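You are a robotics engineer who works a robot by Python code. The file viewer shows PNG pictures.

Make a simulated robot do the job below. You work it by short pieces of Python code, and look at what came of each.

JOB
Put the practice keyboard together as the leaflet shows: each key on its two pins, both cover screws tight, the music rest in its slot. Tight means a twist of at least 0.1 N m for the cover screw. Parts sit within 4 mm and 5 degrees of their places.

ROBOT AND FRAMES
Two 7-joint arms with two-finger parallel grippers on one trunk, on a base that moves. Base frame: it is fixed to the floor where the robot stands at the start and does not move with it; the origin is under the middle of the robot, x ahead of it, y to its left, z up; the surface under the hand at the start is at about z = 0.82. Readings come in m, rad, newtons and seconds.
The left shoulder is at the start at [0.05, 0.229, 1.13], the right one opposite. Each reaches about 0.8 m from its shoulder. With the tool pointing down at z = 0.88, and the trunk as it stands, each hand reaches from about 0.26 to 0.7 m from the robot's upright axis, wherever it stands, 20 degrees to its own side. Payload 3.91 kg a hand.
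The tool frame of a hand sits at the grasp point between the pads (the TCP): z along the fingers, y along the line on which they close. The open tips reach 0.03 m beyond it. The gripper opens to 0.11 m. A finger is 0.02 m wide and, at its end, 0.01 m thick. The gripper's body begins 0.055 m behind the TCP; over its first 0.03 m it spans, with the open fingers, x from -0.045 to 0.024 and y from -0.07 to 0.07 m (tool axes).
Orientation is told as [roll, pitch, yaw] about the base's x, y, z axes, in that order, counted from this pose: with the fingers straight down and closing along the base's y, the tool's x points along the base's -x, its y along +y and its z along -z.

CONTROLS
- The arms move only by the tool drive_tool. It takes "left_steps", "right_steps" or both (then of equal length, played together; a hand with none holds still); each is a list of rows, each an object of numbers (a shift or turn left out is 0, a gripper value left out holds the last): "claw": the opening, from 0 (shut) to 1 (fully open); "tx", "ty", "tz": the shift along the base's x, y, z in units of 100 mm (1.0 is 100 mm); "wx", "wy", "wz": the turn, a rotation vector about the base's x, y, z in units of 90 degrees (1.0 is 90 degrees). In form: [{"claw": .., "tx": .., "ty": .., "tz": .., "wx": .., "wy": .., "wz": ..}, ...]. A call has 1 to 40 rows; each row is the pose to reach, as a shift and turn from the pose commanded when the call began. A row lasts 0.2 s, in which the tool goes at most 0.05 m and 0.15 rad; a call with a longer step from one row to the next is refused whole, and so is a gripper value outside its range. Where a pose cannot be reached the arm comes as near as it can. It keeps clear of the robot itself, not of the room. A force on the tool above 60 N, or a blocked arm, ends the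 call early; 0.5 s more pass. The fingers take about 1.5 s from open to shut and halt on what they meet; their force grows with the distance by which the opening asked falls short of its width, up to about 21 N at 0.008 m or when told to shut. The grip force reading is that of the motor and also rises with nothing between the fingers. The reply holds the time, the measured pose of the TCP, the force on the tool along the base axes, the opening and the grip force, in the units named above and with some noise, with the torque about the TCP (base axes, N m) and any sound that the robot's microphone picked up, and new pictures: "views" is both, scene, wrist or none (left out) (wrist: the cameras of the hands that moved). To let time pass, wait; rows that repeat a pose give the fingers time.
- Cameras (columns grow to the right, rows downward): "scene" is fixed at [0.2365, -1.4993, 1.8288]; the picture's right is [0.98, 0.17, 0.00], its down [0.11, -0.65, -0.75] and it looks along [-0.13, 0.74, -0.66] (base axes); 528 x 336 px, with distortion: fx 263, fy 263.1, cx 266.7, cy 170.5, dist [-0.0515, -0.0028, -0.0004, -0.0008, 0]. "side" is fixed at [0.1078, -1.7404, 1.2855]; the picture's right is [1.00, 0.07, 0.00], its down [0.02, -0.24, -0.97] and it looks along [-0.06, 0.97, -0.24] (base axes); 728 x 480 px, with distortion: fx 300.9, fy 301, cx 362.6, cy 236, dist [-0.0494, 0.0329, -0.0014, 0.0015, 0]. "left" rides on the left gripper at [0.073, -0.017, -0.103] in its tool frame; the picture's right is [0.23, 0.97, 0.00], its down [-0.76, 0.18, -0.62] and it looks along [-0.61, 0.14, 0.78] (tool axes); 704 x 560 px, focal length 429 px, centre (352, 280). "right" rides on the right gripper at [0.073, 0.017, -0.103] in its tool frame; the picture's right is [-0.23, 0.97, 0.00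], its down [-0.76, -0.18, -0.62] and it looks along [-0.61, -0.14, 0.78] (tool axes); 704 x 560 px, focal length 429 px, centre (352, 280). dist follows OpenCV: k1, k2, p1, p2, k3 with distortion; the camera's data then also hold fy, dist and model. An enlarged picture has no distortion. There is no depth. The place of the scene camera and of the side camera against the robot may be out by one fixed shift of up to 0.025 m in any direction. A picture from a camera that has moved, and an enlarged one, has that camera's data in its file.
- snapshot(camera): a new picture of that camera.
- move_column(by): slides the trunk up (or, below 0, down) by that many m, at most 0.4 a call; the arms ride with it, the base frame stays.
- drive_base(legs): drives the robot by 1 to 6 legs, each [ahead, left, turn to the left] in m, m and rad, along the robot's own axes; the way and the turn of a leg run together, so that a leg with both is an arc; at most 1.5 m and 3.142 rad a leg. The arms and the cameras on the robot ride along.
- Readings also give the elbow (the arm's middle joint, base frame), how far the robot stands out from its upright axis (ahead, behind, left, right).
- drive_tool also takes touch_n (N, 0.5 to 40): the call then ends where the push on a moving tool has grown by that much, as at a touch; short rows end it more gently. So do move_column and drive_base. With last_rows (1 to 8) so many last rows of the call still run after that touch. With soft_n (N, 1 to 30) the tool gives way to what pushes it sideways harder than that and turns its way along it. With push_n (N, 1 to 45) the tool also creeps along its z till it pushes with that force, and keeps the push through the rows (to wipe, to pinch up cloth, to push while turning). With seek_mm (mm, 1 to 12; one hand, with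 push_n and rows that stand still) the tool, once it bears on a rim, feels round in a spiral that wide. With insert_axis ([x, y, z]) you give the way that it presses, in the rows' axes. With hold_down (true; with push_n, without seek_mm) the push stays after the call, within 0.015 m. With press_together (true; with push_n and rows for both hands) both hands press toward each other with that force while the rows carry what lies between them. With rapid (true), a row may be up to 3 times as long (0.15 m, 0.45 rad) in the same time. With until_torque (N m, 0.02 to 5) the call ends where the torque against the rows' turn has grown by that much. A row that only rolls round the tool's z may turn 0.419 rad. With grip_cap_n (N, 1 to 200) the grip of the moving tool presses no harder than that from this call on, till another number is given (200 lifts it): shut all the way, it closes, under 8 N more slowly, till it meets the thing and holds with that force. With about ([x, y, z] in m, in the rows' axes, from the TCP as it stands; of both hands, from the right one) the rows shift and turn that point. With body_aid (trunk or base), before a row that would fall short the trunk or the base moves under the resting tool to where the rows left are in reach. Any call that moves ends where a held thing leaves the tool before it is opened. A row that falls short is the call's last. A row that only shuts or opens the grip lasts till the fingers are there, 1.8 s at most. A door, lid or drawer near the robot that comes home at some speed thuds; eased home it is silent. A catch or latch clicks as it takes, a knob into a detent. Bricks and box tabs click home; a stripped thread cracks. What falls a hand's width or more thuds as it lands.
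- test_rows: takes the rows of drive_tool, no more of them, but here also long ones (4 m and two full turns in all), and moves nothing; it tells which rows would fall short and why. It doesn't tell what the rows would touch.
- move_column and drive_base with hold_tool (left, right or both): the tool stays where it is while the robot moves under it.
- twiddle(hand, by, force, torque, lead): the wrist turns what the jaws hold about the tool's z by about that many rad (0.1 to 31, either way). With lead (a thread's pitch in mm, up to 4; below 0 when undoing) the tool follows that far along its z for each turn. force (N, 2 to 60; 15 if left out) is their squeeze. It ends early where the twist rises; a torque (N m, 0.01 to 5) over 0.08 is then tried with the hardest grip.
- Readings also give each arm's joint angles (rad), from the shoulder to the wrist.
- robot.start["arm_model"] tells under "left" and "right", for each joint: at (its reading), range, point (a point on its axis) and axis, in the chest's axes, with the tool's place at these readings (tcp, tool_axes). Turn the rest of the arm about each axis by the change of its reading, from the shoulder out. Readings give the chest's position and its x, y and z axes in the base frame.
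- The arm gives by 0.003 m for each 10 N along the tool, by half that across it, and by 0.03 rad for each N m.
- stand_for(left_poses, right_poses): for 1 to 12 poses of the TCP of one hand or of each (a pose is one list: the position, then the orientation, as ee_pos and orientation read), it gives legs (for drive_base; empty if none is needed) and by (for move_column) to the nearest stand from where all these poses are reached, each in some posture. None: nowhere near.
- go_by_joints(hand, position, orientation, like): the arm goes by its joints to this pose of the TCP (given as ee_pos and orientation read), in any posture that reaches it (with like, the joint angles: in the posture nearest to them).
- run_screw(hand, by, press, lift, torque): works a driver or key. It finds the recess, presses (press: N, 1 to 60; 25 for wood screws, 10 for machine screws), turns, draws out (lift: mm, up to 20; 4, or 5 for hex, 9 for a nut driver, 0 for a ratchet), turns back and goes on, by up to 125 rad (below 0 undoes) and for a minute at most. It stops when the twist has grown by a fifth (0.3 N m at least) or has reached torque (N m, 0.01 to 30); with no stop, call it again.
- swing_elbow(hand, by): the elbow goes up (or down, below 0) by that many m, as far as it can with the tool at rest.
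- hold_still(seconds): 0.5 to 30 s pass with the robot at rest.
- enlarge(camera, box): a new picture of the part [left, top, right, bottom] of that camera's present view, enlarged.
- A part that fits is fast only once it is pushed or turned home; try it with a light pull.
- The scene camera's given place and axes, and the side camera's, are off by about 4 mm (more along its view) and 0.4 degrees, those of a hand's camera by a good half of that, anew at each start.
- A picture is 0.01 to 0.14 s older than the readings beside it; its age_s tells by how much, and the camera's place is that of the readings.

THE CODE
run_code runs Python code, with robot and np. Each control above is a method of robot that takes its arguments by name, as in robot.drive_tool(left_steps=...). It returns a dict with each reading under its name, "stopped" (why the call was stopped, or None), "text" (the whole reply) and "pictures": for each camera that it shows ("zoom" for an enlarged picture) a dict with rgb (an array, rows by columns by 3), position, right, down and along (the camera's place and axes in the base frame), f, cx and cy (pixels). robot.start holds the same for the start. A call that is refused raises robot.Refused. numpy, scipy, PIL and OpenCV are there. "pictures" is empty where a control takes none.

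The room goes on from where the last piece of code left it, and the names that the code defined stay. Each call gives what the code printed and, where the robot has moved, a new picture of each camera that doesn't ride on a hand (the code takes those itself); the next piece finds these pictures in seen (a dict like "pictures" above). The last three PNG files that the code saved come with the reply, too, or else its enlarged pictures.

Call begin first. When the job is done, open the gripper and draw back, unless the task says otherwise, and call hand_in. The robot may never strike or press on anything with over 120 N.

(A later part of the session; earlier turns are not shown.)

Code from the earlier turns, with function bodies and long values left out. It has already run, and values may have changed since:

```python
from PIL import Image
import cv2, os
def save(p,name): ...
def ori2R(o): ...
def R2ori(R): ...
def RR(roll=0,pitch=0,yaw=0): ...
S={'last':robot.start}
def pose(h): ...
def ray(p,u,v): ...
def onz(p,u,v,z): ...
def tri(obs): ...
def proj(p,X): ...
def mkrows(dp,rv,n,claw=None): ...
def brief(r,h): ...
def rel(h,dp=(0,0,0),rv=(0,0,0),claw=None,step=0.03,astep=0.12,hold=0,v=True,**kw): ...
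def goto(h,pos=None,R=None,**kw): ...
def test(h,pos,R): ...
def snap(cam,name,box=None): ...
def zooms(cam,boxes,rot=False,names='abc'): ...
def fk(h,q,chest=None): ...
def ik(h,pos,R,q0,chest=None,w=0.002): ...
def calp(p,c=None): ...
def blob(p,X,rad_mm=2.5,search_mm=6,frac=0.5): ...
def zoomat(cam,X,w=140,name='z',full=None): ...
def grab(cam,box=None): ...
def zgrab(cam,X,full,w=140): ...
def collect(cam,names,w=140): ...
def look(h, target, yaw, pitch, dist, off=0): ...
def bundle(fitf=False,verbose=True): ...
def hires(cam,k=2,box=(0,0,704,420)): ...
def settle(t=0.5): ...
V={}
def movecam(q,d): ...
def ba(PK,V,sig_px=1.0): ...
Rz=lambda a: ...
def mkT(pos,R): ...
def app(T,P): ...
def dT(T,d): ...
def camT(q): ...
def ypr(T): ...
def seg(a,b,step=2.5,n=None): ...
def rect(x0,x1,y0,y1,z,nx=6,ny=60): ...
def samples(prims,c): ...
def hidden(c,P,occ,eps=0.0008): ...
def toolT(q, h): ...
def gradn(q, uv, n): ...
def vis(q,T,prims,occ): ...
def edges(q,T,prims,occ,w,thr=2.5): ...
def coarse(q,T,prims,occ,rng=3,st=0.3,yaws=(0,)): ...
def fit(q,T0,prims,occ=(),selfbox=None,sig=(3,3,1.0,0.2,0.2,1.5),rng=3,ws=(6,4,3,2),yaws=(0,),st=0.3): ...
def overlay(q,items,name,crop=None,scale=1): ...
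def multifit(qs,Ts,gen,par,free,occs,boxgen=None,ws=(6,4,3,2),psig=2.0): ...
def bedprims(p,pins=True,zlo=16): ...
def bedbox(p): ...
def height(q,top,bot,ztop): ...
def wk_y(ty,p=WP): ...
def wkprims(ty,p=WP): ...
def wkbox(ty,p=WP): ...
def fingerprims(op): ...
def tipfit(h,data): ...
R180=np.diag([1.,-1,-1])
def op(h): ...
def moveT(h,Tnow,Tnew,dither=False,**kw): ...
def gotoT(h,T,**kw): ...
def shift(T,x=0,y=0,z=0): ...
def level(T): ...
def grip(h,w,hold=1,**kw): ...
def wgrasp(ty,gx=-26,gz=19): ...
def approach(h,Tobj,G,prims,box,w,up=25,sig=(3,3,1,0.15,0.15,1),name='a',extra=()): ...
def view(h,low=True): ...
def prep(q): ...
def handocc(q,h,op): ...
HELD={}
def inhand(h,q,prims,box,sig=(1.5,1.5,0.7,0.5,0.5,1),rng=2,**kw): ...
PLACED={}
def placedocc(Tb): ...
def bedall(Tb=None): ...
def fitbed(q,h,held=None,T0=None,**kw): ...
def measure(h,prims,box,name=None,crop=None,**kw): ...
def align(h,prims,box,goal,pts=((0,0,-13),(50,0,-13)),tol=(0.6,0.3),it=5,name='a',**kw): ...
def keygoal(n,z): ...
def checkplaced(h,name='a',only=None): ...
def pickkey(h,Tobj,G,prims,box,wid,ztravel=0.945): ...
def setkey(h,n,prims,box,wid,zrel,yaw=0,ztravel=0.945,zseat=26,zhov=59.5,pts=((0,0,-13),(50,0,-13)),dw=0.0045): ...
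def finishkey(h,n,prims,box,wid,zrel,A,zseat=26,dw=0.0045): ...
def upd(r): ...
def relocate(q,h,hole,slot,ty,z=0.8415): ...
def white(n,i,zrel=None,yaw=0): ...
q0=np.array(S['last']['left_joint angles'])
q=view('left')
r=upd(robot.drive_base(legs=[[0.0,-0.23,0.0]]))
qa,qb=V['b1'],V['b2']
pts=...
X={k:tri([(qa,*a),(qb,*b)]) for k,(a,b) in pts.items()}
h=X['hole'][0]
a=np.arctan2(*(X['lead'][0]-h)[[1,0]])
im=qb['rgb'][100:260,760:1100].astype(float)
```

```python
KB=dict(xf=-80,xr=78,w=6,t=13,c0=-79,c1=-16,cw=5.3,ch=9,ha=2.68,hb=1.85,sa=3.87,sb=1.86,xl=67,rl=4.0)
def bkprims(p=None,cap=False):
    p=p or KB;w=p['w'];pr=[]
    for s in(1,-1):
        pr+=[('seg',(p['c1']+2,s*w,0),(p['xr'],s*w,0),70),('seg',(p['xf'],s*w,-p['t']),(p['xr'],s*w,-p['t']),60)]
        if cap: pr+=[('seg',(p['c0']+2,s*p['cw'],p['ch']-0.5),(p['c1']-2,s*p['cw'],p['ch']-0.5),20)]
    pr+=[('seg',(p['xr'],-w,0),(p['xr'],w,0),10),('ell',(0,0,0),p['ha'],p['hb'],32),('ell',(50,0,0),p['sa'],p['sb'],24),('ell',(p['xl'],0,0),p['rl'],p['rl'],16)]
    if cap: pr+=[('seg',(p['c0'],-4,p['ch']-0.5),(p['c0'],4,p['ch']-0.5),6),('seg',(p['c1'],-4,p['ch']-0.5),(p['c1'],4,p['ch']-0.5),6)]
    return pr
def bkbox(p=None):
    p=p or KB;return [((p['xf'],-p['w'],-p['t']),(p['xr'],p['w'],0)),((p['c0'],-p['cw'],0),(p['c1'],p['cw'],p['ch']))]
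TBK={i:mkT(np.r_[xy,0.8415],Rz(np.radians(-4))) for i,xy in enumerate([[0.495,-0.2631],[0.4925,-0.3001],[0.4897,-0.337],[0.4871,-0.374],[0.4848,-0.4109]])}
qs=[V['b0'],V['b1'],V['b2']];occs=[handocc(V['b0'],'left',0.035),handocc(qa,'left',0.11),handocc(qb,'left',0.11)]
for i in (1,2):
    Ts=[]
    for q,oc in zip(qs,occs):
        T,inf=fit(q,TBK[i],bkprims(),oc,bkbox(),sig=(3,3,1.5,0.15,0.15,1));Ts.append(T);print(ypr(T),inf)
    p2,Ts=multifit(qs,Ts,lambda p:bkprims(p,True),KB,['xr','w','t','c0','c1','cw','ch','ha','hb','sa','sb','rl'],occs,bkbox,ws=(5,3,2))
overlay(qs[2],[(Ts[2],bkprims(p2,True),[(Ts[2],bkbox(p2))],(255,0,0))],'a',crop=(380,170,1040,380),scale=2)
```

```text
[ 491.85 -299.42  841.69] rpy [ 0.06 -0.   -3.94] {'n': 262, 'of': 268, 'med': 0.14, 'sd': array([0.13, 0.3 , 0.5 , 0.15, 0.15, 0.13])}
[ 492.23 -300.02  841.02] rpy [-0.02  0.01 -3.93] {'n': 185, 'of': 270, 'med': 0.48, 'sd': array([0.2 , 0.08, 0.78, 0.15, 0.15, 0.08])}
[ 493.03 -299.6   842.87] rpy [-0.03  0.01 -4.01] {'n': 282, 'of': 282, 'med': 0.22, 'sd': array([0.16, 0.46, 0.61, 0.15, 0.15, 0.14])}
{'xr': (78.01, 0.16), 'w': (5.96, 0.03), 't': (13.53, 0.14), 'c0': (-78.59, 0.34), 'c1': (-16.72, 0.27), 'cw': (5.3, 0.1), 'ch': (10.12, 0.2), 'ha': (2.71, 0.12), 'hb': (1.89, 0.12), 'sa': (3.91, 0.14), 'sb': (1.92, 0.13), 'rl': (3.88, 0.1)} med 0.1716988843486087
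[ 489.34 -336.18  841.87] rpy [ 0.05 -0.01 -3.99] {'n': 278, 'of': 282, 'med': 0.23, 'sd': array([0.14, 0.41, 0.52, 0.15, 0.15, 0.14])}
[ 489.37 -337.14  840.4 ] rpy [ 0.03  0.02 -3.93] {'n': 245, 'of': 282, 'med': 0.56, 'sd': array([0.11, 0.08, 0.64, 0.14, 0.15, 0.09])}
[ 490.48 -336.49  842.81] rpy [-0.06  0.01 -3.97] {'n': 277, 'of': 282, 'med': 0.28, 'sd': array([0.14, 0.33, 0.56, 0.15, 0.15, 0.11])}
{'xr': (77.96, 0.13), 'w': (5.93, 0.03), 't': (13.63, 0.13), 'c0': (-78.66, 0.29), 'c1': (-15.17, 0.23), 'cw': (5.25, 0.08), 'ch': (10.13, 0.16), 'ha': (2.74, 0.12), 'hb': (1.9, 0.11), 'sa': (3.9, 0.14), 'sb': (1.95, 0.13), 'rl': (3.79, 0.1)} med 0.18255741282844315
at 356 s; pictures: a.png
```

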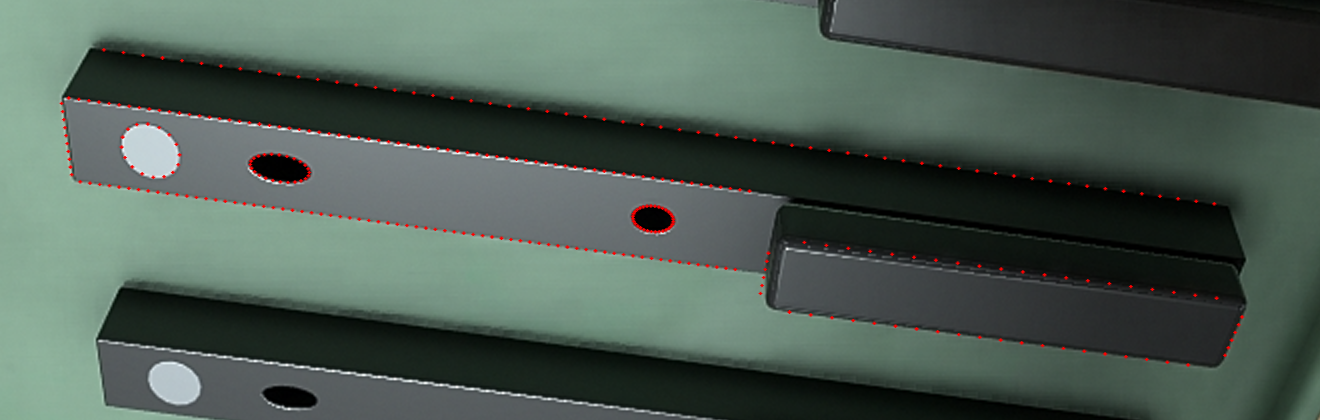

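```python
KB.update(t=13.5,w=5.95,c0=-78.7,c1=-16.3,cw=5.3,ch=10,ha=2.72,hb=1.9,sa=3.9,sb=1.93,rl=3.9)
GB=mkT(np.array([-31,0,30.0])/1000,R180)
def black(n,i,zrel=None,yaw=0):
    pickkey('left',TBK[i],GB,bkprims(),bkbox(),0.0106)
    gz=np.linalg.inv(HELD['left'])[2,3]*1000
    if zrel is None: zrel=26.7+10+(28-gz)+0.7
    print('zrel',zrel)
    r=setkey('left',n,bkprims(),bkbox(),0.0106,zrel,yaw,zseat=26.5,zhov=60)
    for f in('b','_p'): os.remove(f+'.png')
    return r
goto('left',[0.47,-0.28,0.96],RR(0,0,176),v=False)
black('C#',0,zrel=29);
```

```text
l t=361.3 stop=None pos=[ 0.4634 -0.2596  0.8963] ori=[ -0.34   0.   176.13] F=[0.8, -0.7, 0.3] M=[0.0, 0.0, 0.0] op=0.0243 g=0.1
obj [ 494.92 -262.49  841.83] rpy [ 0.04  0.   -4.02] {'n': 126, 'of': 139, 'med': 0.4, 'sd': array([0.23, 0.1 , 0.74, 0.15, 0.15, 0.11])}
l t=363.4 stop=None pos=[ 0.4642 -0.2626  0.8721] ori=[  0.     0.11 175.67] F=[0.1, -0.3, 0.7] M=[0.0, 0.02, 0.0] op=0.0243 g=0.0
obj [ 494.82 -262.5   841.91] rpy [ 0.01  0.   -4.09] {'n': 126, 'of': 143, 'med': 0.29, 'sd': array([0.24, 0.09, 0.66, 0.14, 0.15, 0.09])}
tool in obj [-31.02  -0.02  29.32] rpy [-0.1  -0.2  -0.24] want [-31.   0.  30.]
l t=365.1 stop=None pos=[ 0.4644 -0.2629  0.8723] ori=[  0.06   0.11 175.67] F=[-0.3, -0.3, -0.2] M=[-0.02, -0.01, -0.01] op=0.0101 g=20.6
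held [-30.84   0.04  28.94] rpy [ 0.18 -0.17  0.33] 107 124 op 0.0101
zrel 29
0 err [[-0.67, 1.93, 0.72], [-0.67, 1.99, 0.86]] rot [ 0.18 -0.16  0.07] fit 91 123 190 218 sd [0.09 0.08 0.17] bed [ 549.3 -110.1  843.6]
1 err [[0.05, 0.51, -0.06], [0.05, 0.58, 0.05]] rot [ 0.22 -0.12  0.09] fit 88 123 195 222 sd [0.08 0.07 0.16] bed [ 549.4 -110.9  841.7]
2 err [[0.39, -0.43, -0.01], [0.39, -0.35, 0.11]] rot [ 0.22 -0.13  0.09] fit 90 123 200 225 sd [0.08 0.07 0.16] bed [ 548.2 -111.1  842.6]
3 err [[0.15, -0.33, -0.34], [0.15, -0.23, -0.24]] rot [ 0.23 -0.11  0.11] fit 89 123 197 223 sd [0.08 0.07 0.16] bed [ 548.3 -111.1  842.7]
4 err [[-0.02, 0.09, 0.39], [-0.02, -0.24, 0.48]] rot [ 0.22 -0.1  -0.38] fit 89 123 193 216 sd [0.08 0.07 0.16] bed [ 549.3 -110.7  842.6]
l t=381.3 stop=None pos=[ 0.5227 -0.0398  0.9161] ori=[ -0.17   0.17 176.13] F=[0.1, 0.8, 0.9] M=[-0.02, 0.01, 0.03] op=0.0101 g=21.0
engaged [-0.23  0.6  45.72] rpy [ 0.15 -0.03 -0.38] [0.01, -0.25, 0.12]
l t=385.8 stop=None pos=[ 0.5228 -0.04    0.9002] ori=[ -0.17   0.17 176.13] F=[0.3, 0.0, -0.6] M=[-0.02, 0.03, -0.06] op=0.0101 g=21.2
[0.26, 0.65, -0.03]
bed [ 547.86 -111.32  842.35] rpy [-0.19  0.11 -4.05] 210 235
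C [-0.01  0.34  0.35] rpy [-0.07  0.33  0.06] 98 138
D [-0.51 -0.14  0.66] rpy [-0.25  0.18 -0.08] 178 185
E [-0.39 -0.39  0.29] rpy [ 0.18  0.2  -0.18] 158 163
F [-0.   -0.1   0.53] rpy [-0.38  0.19 -0.24] 115 120
G [-0.56 -0.26  0.75] rpy [-0.96 -0.04 -0.22] 136 142
A [-0.64 -0.23  1.02] rpy [-0.92 -0.03 -0.27] 179 192
B [ 0.42 -0.14  0.5 ] rpy [-0.2   0.18 -0.18] 163 173
C2 [ 0.23 -0.38  0.43] rpy [-0.06  0.14 -0.06] 142 146
C# [-0.68  0.11 -0.64] rpy [ 0.23  0.06 -0.35] 114 118
at 390 s; pictures: scene, side, a.png, c.png
```

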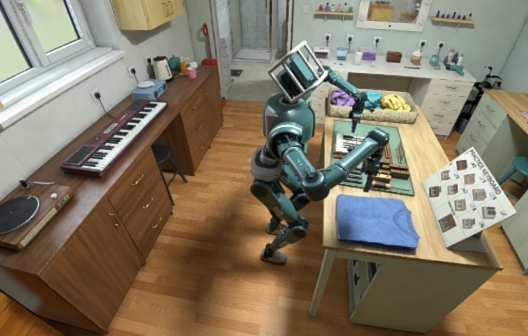

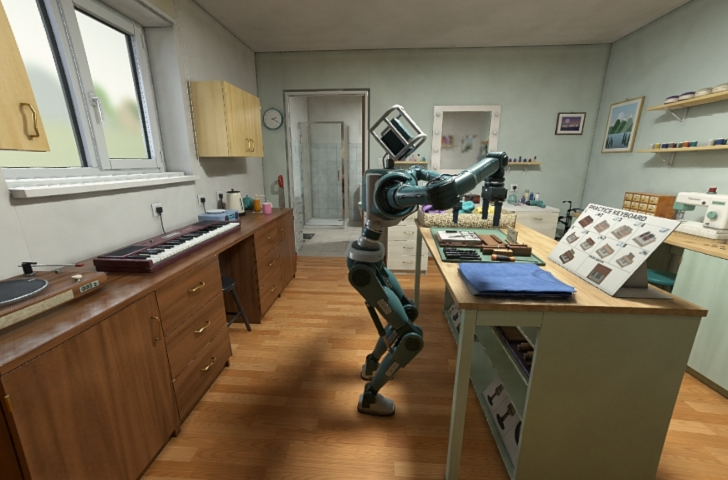

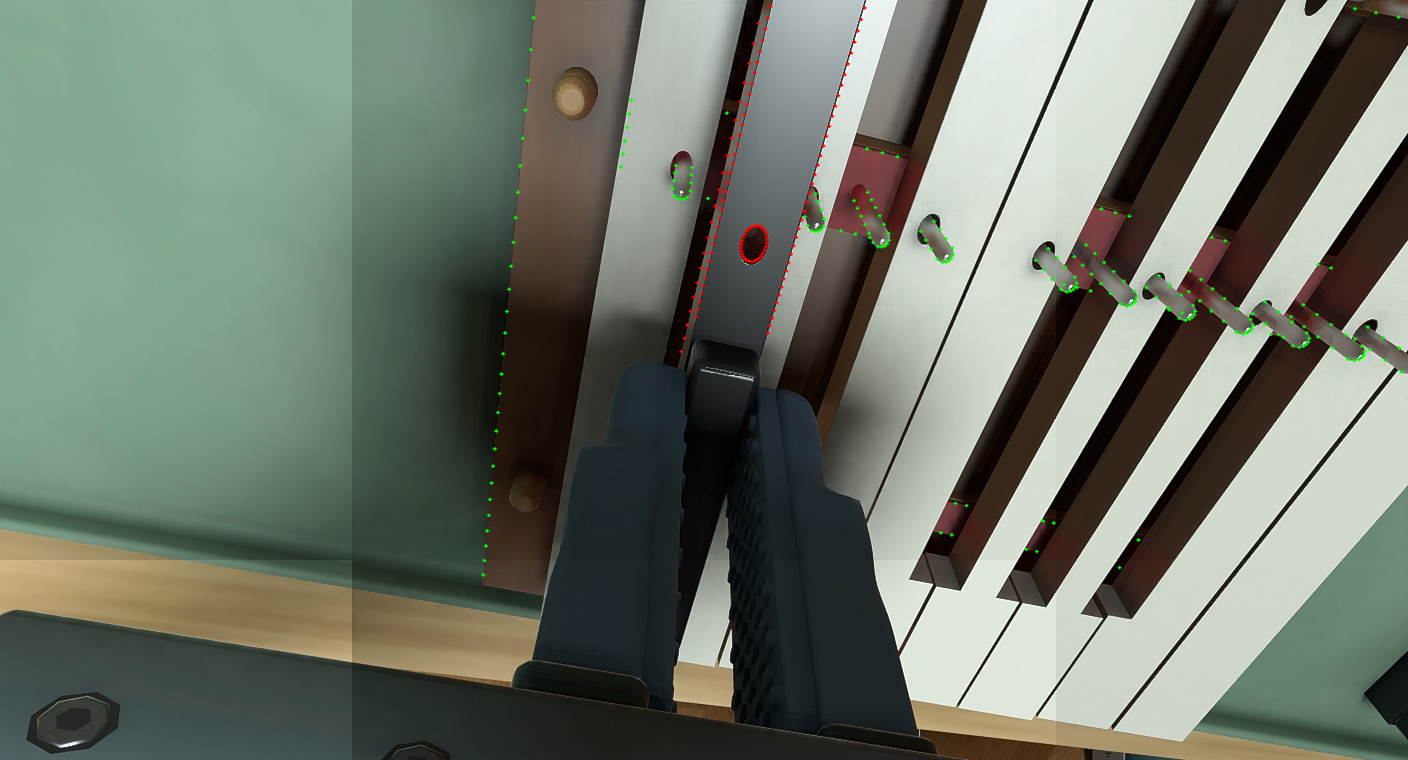

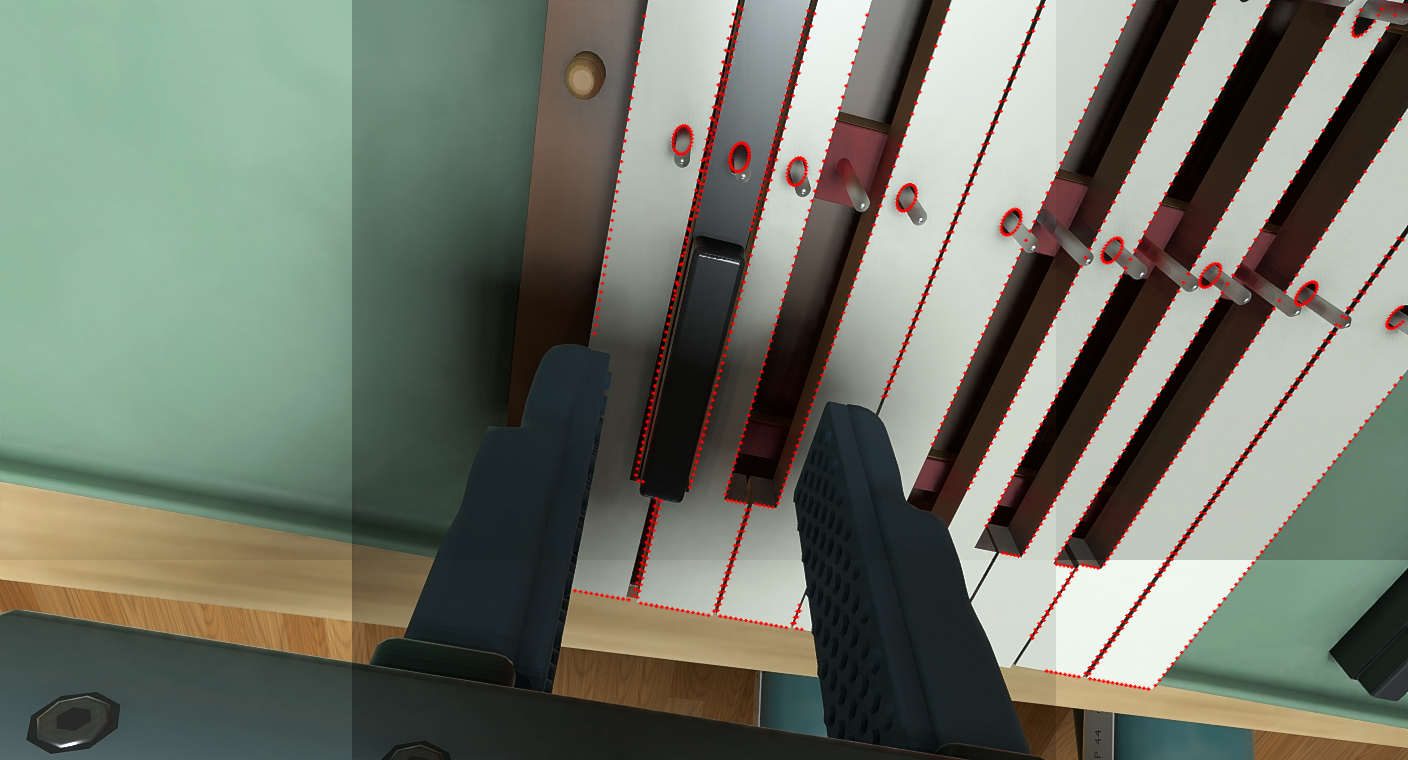

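```python
pickkey('left',TBK[1],GB,bkprims(),bkbox(),0.0106)
q=view('left',low=False)
def bktop(): return [p for p in bkprims() if not(p[0]=='seg' and p[1][2]<-1)]
T,inf=inhand('left',q,bkprims(),bkbox());print(ypr(np.linalg.inv(T)@toolT(q,'left')@mkT([0,0,0],R180)),inf)
T2,inf=inhand('left',q,bktop(),bkbox());print(ypr(np.linalg.inv(T2)@toolT(q,'left')@mkT([0,0,0],R180)),inf)
overlay(q,[(T,bkprims(),[(T,bkbox())],(255,0,0))],'a',crop=(660,0,900,400),scale=3)
os.remove('_p.png')
```

```text
l t=393.6 stop=None pos=[ 0.4611 -0.2948  0.8955] ori=[  0.     0.29 176.01] F=[-0.1, -0.2, 0.3] M=[-0.02, 0.01, 0.01] op=0.0243 g=0.0
obj [ 492.52 -299.66  841.61] rpy [ 0.03  0.   -4.06] {'n': 117, 'of': 137, 'med': 0.39, 'sd': array([0.23, 0.11, 0.75, 0.14, 0.15, 0.14])}
l t=395.7 stop=None pos=[ 0.4639 -0.3001  0.8715] ori=[  0.11  -0.06 175.84] F=[0.2, -0.2, -0.5] M=[0.01, -0.02, 0.01] op=0.0243 g=0.2
obj [ 490.9  -300.08  842.22] rpy [ 0.04  0.   -4.02] {'n': 130, 'of': 146, 'med': 0.39, 'sd': array([0.26, 0.09, 0.64, 0.14, 0.15, 0.09])}
tool in obj [-29.73  -0.09  30.01] rpy [-0.14 -0.04 -0.09] want [-31.   0.  30.]
l t=397.2 stop=None pos=[ 0.464  -0.3     0.8716] ori=[  0.11   0.06 175.84] F=[-0.1, 0.5, 0.1] M=[0.03, 0.04, 0.0] op=0.0106 g=21.0
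held [-30.31   0.05  29.52] rpy [-0.28  0.03  0.3 ] 100 124 op 0.0101
[-30.     0.11  28.99] rpy [-0.37  0.05  0.2 ] {'n': 107, 'of': 125, 'med': 0.3, 'sd': array([0.21, 0.08, 0.56, 0.32, 0.49, 0.17])}
[-29.98   0.01  29.08] rpy [-0.22  0.02  0.26] {'n': 90, 'of': 103, 'med': 0.42, 'sd': array([0.22, 0.09, 0.59, 0.5 , 0.49, 0.21])}
at 400 s; pictures: scene, side, a.png
```

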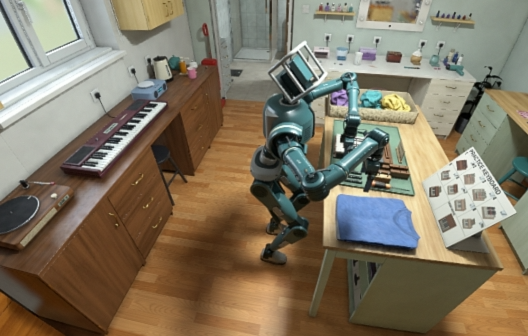

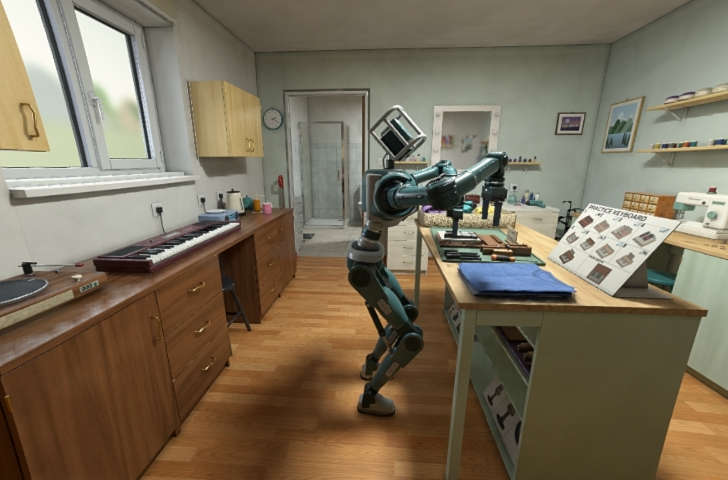

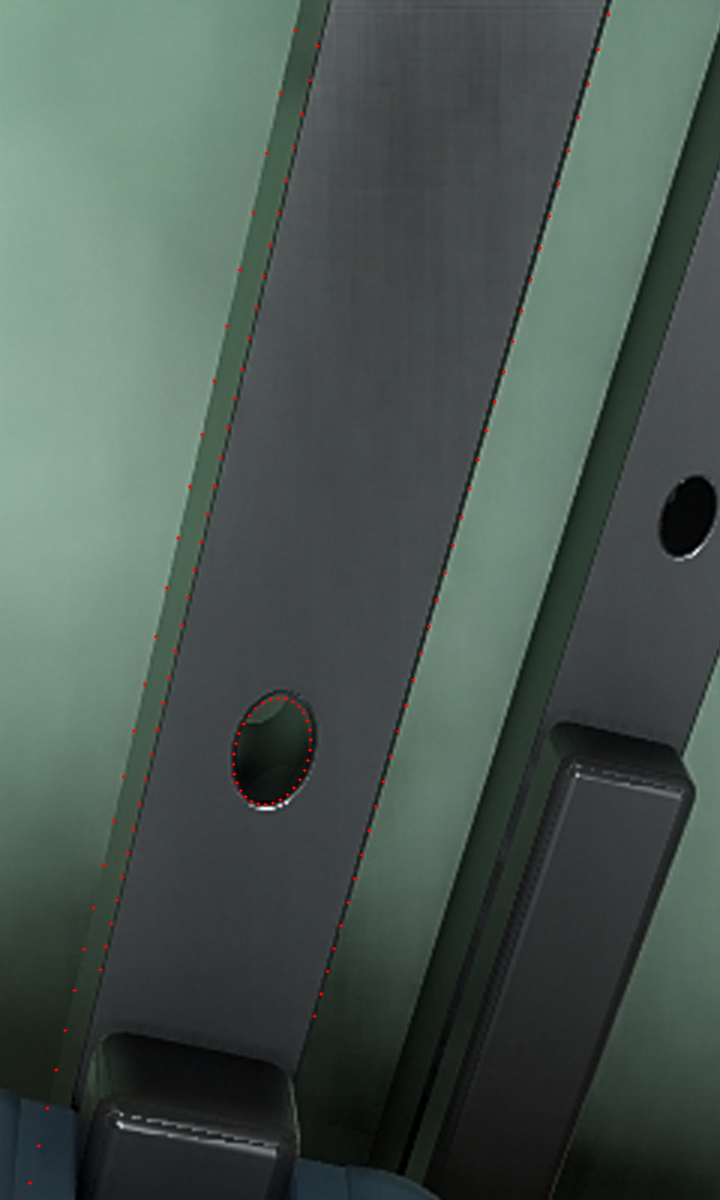

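```python
def checkplaced(h,name='a',only=None):
    q=view(h);Tb,inf,oc=fitbed(q,h);print('bed',ypr(Tb),inf['n'],inf['of']);items=[]
    for n in list(PLACED)[-1:] if only is None else only:
        v=PLACED[n];oc=handocc(q,h,op(h))+placedocc(Tb)
        T,i=fit(q,Tb@v['T'],v['prims'],oc,None,sig=(1.5,1,1,1,1,1),rng=1.2);print(n,ypr(np.linalg.inv(Tb@v['T'])@T),i['n'],i['of'])
        items.append((T,v['prims'],oc,(255,0,0)))
    overlay(q,items,name);return q,Tb
gz=np.linalg.inv(HELD['left'])[2,3]*1000
setkey('left','D#',bkprims(),bkbox(),0.0106,26.7+10+(28-gz)+0.7,0,zseat=26.5,zhov=60)
black('F#',2,zrel=29);os.remove('a.png')
```

```text
0 err [[-1.2, 1.69, -0.15], [-1.2, 1.66, -0.13]] rot [ 0.48 -0.03 -0.03] fit 101 124 201 217 sd [0.09 0.06 0.15] bed [ 549.2 -111.6  842.3]
1 err [[0.13, 0.27, 0.23], [0.13, 0.23, 0.18]] rot [ 0.43  0.06 -0.04] fit 95 124 207 227 sd [0.09 0.06 0.14] bed [ 548.1 -111.   843.2]
l t=409.7 stop=None pos=[ 0.5227 -0.0636  0.9171] ori=[  0.34   0.   176.24] F=[0.3, 0.2, -0.7] M=[0.06, 0.03, 0.01] op=0.0101 g=21.5
engaged [ 0.22 -0.3  45.76] rpy [ 0.43 -0.   -0.08] [-0.03, 0.19, -0.74]
l t=412.8 stop=None pos=[ 0.5219 -0.0637  0.9073] ori=[  0.34   0.   176.24] F=[0.3, -0.1, -0.4] M=[0.05, 0.01, 0.02] op=0.0101 g=21.1
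[-0.17, 0.08, -0.1]
bed [ 549.59 -111.57  842.75] rpy [-0.32  0.16 -4.  ] 242 268
D# [-0.71 -0.34 -0.49] rpy [0.17 0.09 0.24] 80 94
l t=420.5 stop=None pos=[ 0.4581 -0.3353  0.897 ] ori=[ -0.17  -0.11 175.9 ] F=[0.5, -0.9, 0.4] M=[0.0, 0.02, -0.01] op=0.0243 g=0.0
obj [ 490.2  -336.69  841.74] rpy [ 0.05  0.   -3.95] {'n': 128, 'of': 139, 'med': 0.26, 'sd': array([0.24, 0.09, 0.74, 0.15, 0.15, 0.1 ])}
l t=422.6 stop=None pos=[ 0.459  -0.3365  0.8718] ori=[  0.34   0.   175.9 ] F=[-0.3, -0.2, 0.0] M=[0.01, 0.04, -0.02] op=0.0243 g=0.1
obj [ 489.45 -336.12  842.04] rpy [ 0.04  0.01 -4.14] {'n': 132, 'of': 143, 'med': 0.36, 'sd': array([0.25, 0.09, 0.66, 0.14, 0.15, 0.09])}
tool in obj [-30.61  -0.48  30.36] rpy [-0.21  0.07 -0.04] want [-31.   0.  30.]
l t=424.3 stop=None pos=[ 0.459  -0.3365  0.8721] ori=[  0.34   0.11 175.9 ] F=[-0.2, -1.9, 0.6] M=[0.03, 0.02, 0.01] op=0.01 g=21.2
held [-30.53   0.54  30.75] rpy [0.01 0.01 0.26] 110 124 op 0.01
zrel 29
0 err [[-0.53, 1.73, -0.55], [-0.53, 1.61, -0.27]] rot [ 0.13 -0.32 -0.13] fit 104 124 225 237 sd [0.07 0.04 0.1 ] bed [ 548.4 -110.5  843.3]
1 err [[0.29, -0.34, 0.44], [0.29, -0.45, 0.72]] rot [ 0.11 -0.32 -0.13] fit 97 123 225 239 sd [0.07 0.04 0.1 ] bed [ 547.9 -111.3  843.1]
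2 err [[-0.2, -0.38, -0.35], [-0.2, -0.5, -0.08]] rot [ 0.11 -0.3  -0.13] fit 98 123 219 232 sd [0.07 0.04 0.1 ] bed [ 548.4 -109.8  842.8]
3 err [[-0.41, 0.57, -0.08], [-0.41, 0.46, 0.18]] rot [ 0.12 -0.3  -0.13] fit 93 123 204 220 sd [0.08 0.05 0.11] bed [ 549.6 -111.8  840.5]
4 err [[0.64, 0.01, 0.19], [0.64, 0.32, 0.44]] rot [ 0.15 -0.29  0.36] fit 96 123 225 238 sd [0.07 0.04 0.1 ] bed [ 550.5 -112.2  841.9]
5 err [[-0.48, -0.45, -0.62], [-0.48, -0.58, -0.4]] rot [ 0.13 -0.25 -0.15] fit 97 123 222 238 sd [0.07 0.04 0.1 ] bed [ 547.4 -111.2  842.8]
l t=441.8 stop=None pos=[ 0.5198 -0.1098  0.9194] ori=[ -0.23   0.4  176.18] F=[-0.3, 0.2, 0.4] M=[-0.02, 0.05, -0.02] op=0.01 g=21.5
engaged [-0.4  -0.31 46.1 ] rpy [ 0.18 -0.24 -0.13] [-0.47, 0.44, -0.49]
l t=446.5 stop=None pos=[ 0.5178 -0.1106  0.9024] ori=[ -0.23   0.4  176.18] F=[0.4, 0.3, 0.1] M=[-0.02, 0.02, 0.0] op=0.01 g=21.4
[-0.18, -0.08, -0.33]
bed [ 550.02 -111.01  843.33] rpy [-0.17 -0.   -4.03] 232 255
F# [-0.39  0.16 -0.44] rpy [ 0.94  0.03 -0.16] 92 103
at 451 s; pictures: scene, side, c.png
```

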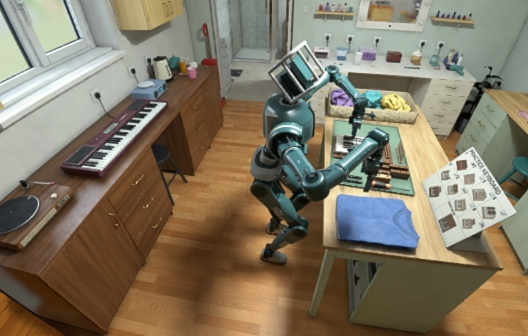

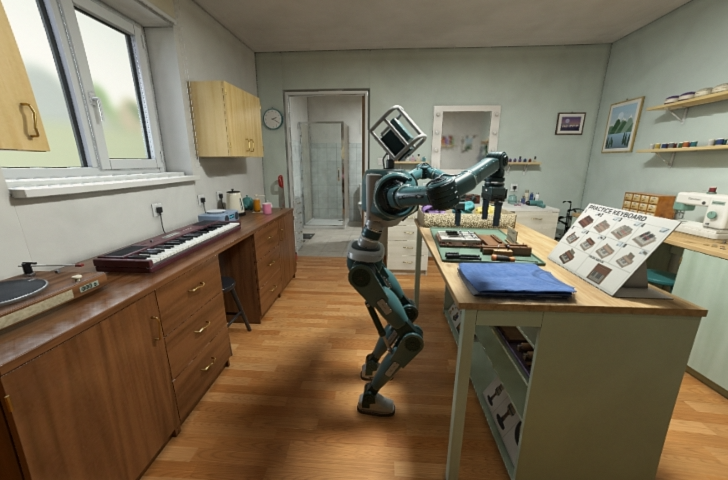

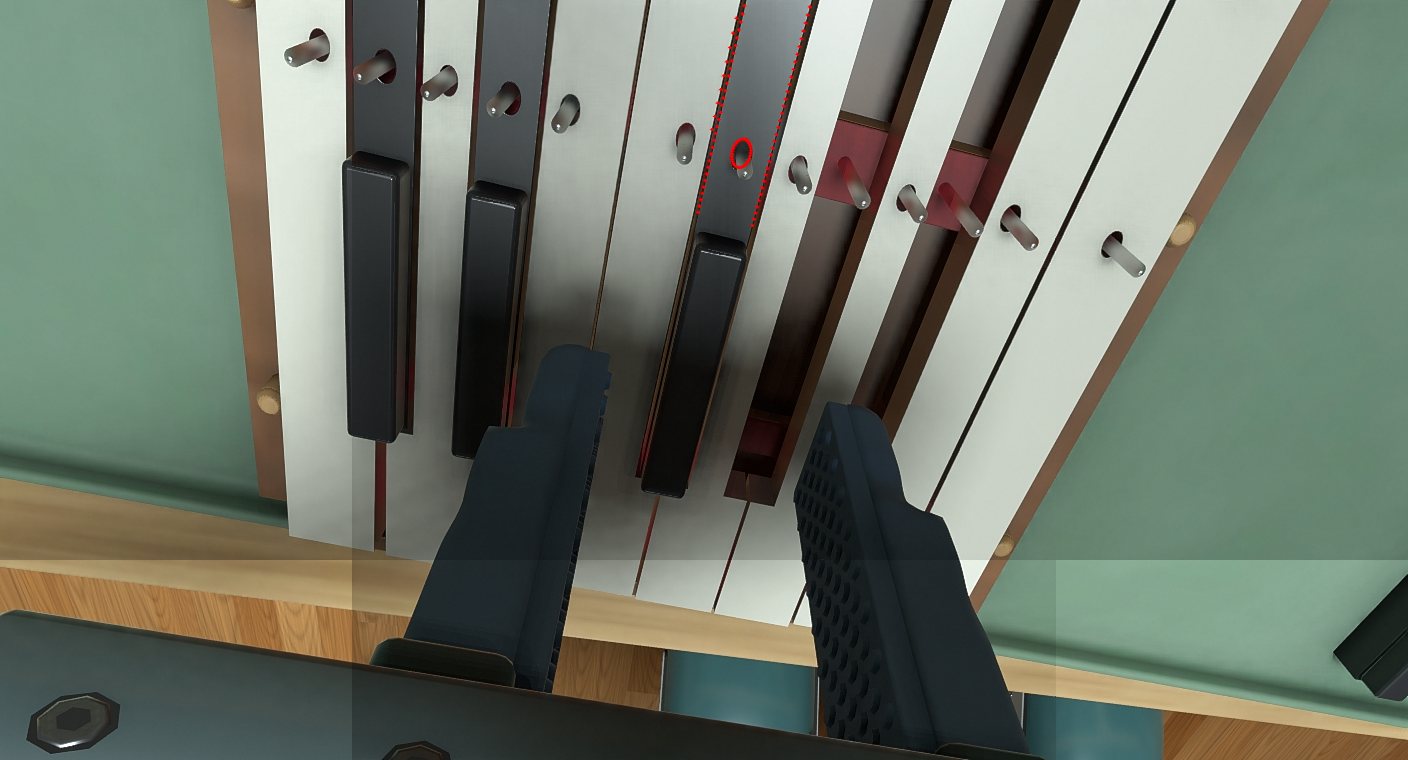

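```python
align.__defaults__=(((0,0,-13),(50,0,-13)),(0.6,0.4),8,'a')
black('G#',3);black('A#',4);os.remove('a.png')
```

```text
l t=454.2 stop=None pos=[ 0.4565 -0.3706  0.8961] ori=[  0.29   0.   175.78] F=[0.2, 0.0, 0.2] M=[0.01, 0.0, 0.0] op=0.0242 g=0.0
obj [ 486.26 -374.69  842.02] rpy [ 0.04  0.   -3.92] {'n': 125, 'of': 136, 'med': 0.32, 'sd': array([0.23, 0.1 , 0.74, 0.15, 0.15, 0.13])}
l t=456.3 stop=None pos=[ 0.4564 -0.3745  0.8709] ori=[ -0.29  -0.17 175.73] F=[0.4, 0.0, 1.2] M=[0.01, 0.02, -0.03] op=0.0242 g=0.1
obj [ 486.89 -373.59  840.64] rpy [-0.03  0.   -3.89] {'n': 109, 'of': 143, 'med': 0.23, 'sd': array([0.26, 0.08, 0.68, 0.14, 0.15, 0.09])}
tool in obj [-30.41  -0.8   31.04] rpy [ 0.33  0.17 -0.25] want [-31.   0.  30.]
l t=458.0 stop=None pos=[ 0.4565 -0.3744  0.871 ] ori=[ -0.29  -0.17 175.73] F=[0.1, 0.6, -0.8] M=[0.01, 0.03, -0.02] op=0.0101 g=21.5
held [-30.45   0.62  30.66] rpy [-0.19  0.21  0.34] 104 124 op 0.0101
zrel 34.736513625816784
0 err [[-0.19, 0.14, 0.21], [-0.2, -0.14, 0.66]] rot [ 0.02 -0.51 -0.32] fit 96 124 216 226 sd [0.08 0.04 0.1 ] bed [ 549.1 -111.3  842.7]
l t=469.0 stop=None pos=[ 0.5163 -0.1325  0.9183] ori=[  0.34   0.29 176.18] F=[-0.2, -0.5, -0.1] M=[0.01, 0.06, 0.0] op=0.0101 g=21.0
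engaged [-0.41 -0.02 45.59] rpy [ 0.06 -0.53 -0.32] [-0.18, 0.17, -0.04]
l t=472.3 stop=None pos=[ 0.5171 -0.1335  0.9075] ori=[  0.34   0.29 176.18] F=[0.3, -0.5, -0.9] M=[-0.01, 0.0, 0.03] op=0.0101 g=20.7
[-0.11, 0.54, -0.47]
bed [ 549.41 -110.92  842.41] rpy [-0.13 -0.04 -4.  ] 224 242
G# [ 0.11  0.06 -0.48] rpy [-0.14  0.05  0.22] 116 109
l t=480.1 stop=None pos=[ 0.4536 -0.4105  0.8979] ori=[ -0.11  -0.17 175.78] F=[-0.3, 0.1, 1.0] M=[0.02, -0.02, -0.03] op=0.0243 g=0.1
obj [ 485.4  -409.44  840.69] rpy [-0.02  0.   -3.99] {'n': 103, 'of': 136, 'med': 0.33, 'sd': array([0.25, 0.09, 0.82, 0.14, 0.15, 0.11])}
l t=482.3 stop=None pos=[ 0.4544 -0.411   0.8711] ori=[ -0.11  -0.17 175.9 ] F=[0.9, -0.6, 0.9] M=[0.02, 0.01, 0.0] op=0.0243 g=0.1
obj [ 485.25 -410.31  840.47] rpy [-0.05  0.   -3.98] {'n': 111, 'of': 141, 'med': 0.33, 'sd': array([0.26, 0.09, 0.71, 0.14, 0.15, 0.1 ])}
tool in obj [-31.36  -0.37  30.62] rpy [ 0.08  0.11 -0.26] want [-31.   0.  30.]
l t=484.0 stop=None pos=[ 0.4545 -0.4111  0.8713] ori=[ -0.11  -0.17 175.78] F=[0.3, -0.6, -0.6] M=[-0.01, -0.03, 0.03] op=0.0105 g=21.1
held [-31.3    0.03  30.3 ] rpy [-0.11  0.15  0.66] 101 122 op 0.0105
zrel 35.09583621137127
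0 err [[-0.62, 1.32, 0.99], [-0.62, 1.48, 1.01]] rot [ 0.46 -0.03  0.18] fit 97 122 155 168 sd [0.1  0.05 0.15] bed [ 550.  -111.5  842. ]
1 err [[-0.11, -0.35, 0.44], [-0.11, -0.13, 0.49]] rot [ 0.35 -0.06  0.25] fit 103 121 154 168 sd [0.11 0.05 0.18] bed [ 549.2 -111.6  841.9]
l t=496.3 stop=None pos=[ 0.5163 -0.1564  0.9182] ori=[  0.11  -0.29 176.81] F=[-0.2, -0.1, -0.7] M=[0.05, -0.01, 0.01] op=0.0105 g=21.5
engaged [-0.07 -0.09 45.73] rpy [0.4  0.01 0.22] [0.19, 0.27, -0.42]
l t=499.6 stop=None pos=[ 0.5148 -0.1577  0.9074] ori=[ -0.06  -0.17 176.81] F=[0.1, 0.2, 0.3] M=[0.01, 0.01, 0.0] op=0.0105 g=21.0
[-0.23, 0.02, -0.55]
bed [ 549.77 -111.41  842.5 ] rpy [-0.06 -0.04 -4.  ] 164 181
A# [-0.26  0.04 -0.5 ] rpy [ 0.1   0.08 -0.  ] 91 130
at 504 s; pictures: scene, side, c.png
```

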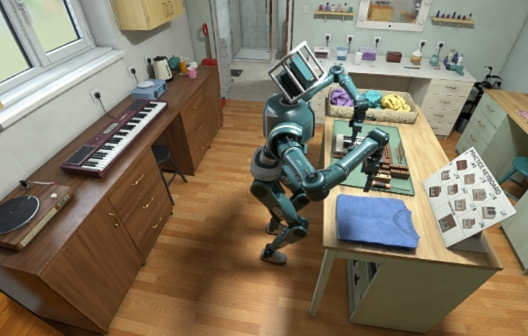

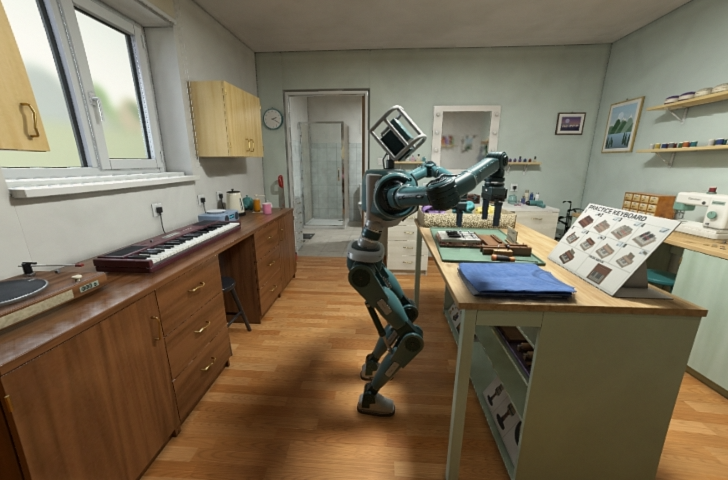

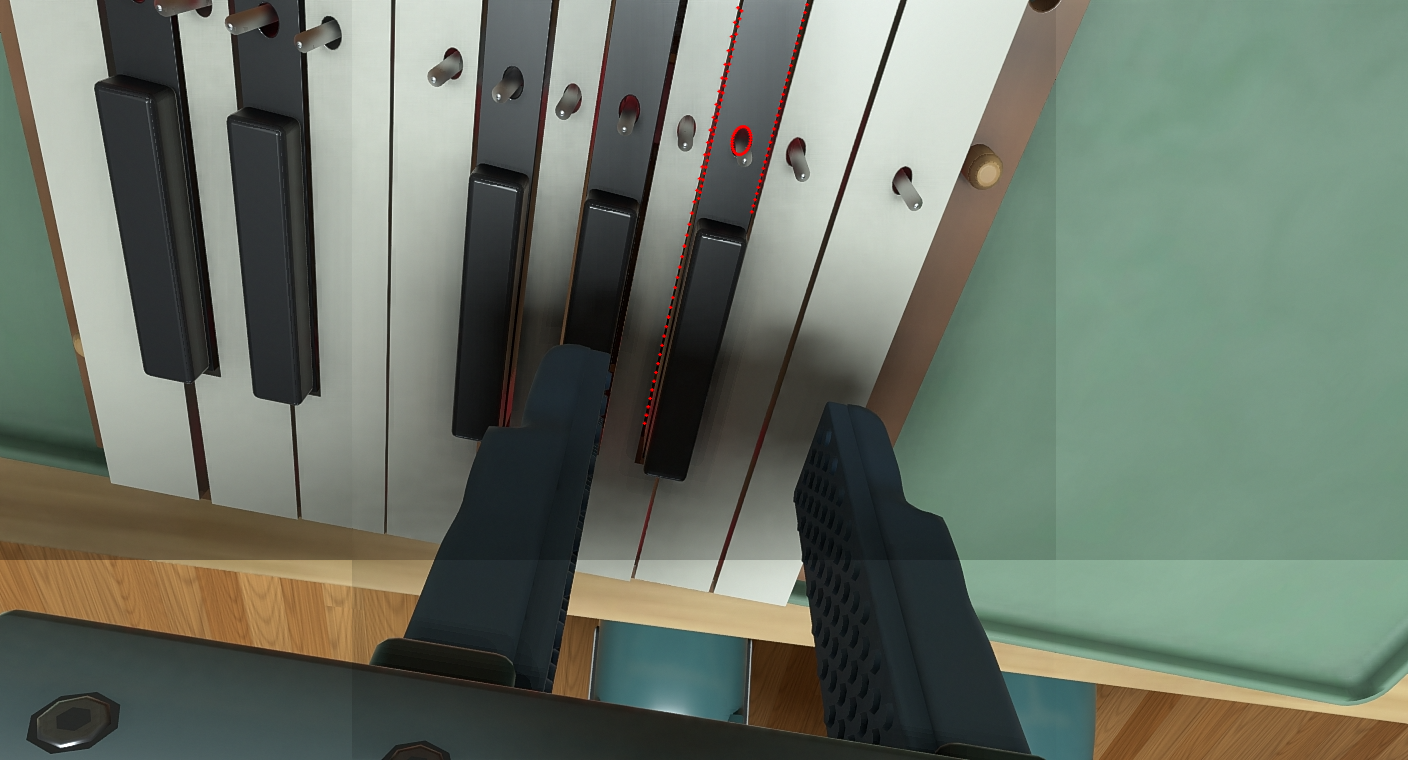

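```python
goto('left',[0.53,-0.14,0.99],claw=1.0,v=False)
for nm,(tg,yaw,pitch,dist) in dict(s1=([0.56,-0.11,0.87],168,5,0.27),c1=([0.70,-0.30,0.86],80,-8,0.30),c2=([0.72,-0.29,0.86],-12,0,0.32)).items():
    P,R=look('left',tg,yaw,pitch,dist)
    t=test('left',P,R);print(P,t[:250]);assert t.startswith('every')
    goto('left',P,R,hold=2);settle()
    V[nm]=view('left'); save(V[nm],nm+'.png')
```

```text
[ 0.5738 -0.1075  1.0189] every row is in reach
l t=506.2 stop=None pos=[ 0.5741 -0.1064  1.017 ] ori=[ -0.29   4.93 167.65] F=[-0.4, 0.0, -0.1] M=[0.02, 0.04, 0.01] op=0.1097 g=0.0
[ 0.6971 -0.3614  1.0282] every row is in reach
l t=510.1 stop=None pos=[ 0.6962 -0.3621  1.0298] ori=[ 0.06 -7.96 80.1 ] F=[0.6, 0.0, 0.7] M=[-0.01, 0.01, 0.01] op=0.1097 g=0.0
[ 0.6747 -0.29    1.0536] every row is in reach
l t=513.9 stop=None pos=[ 0.6746 -0.2903  1.053 ] ori=[ -0.23   0.17 -11.97] F=[0.4, 1.0, -0.9] M=[0.02, -0.03, -0.02] op=0.1097 g=0.1
at 514 s; pictures: scene, side, s1.png, c1.png, c2.png
```

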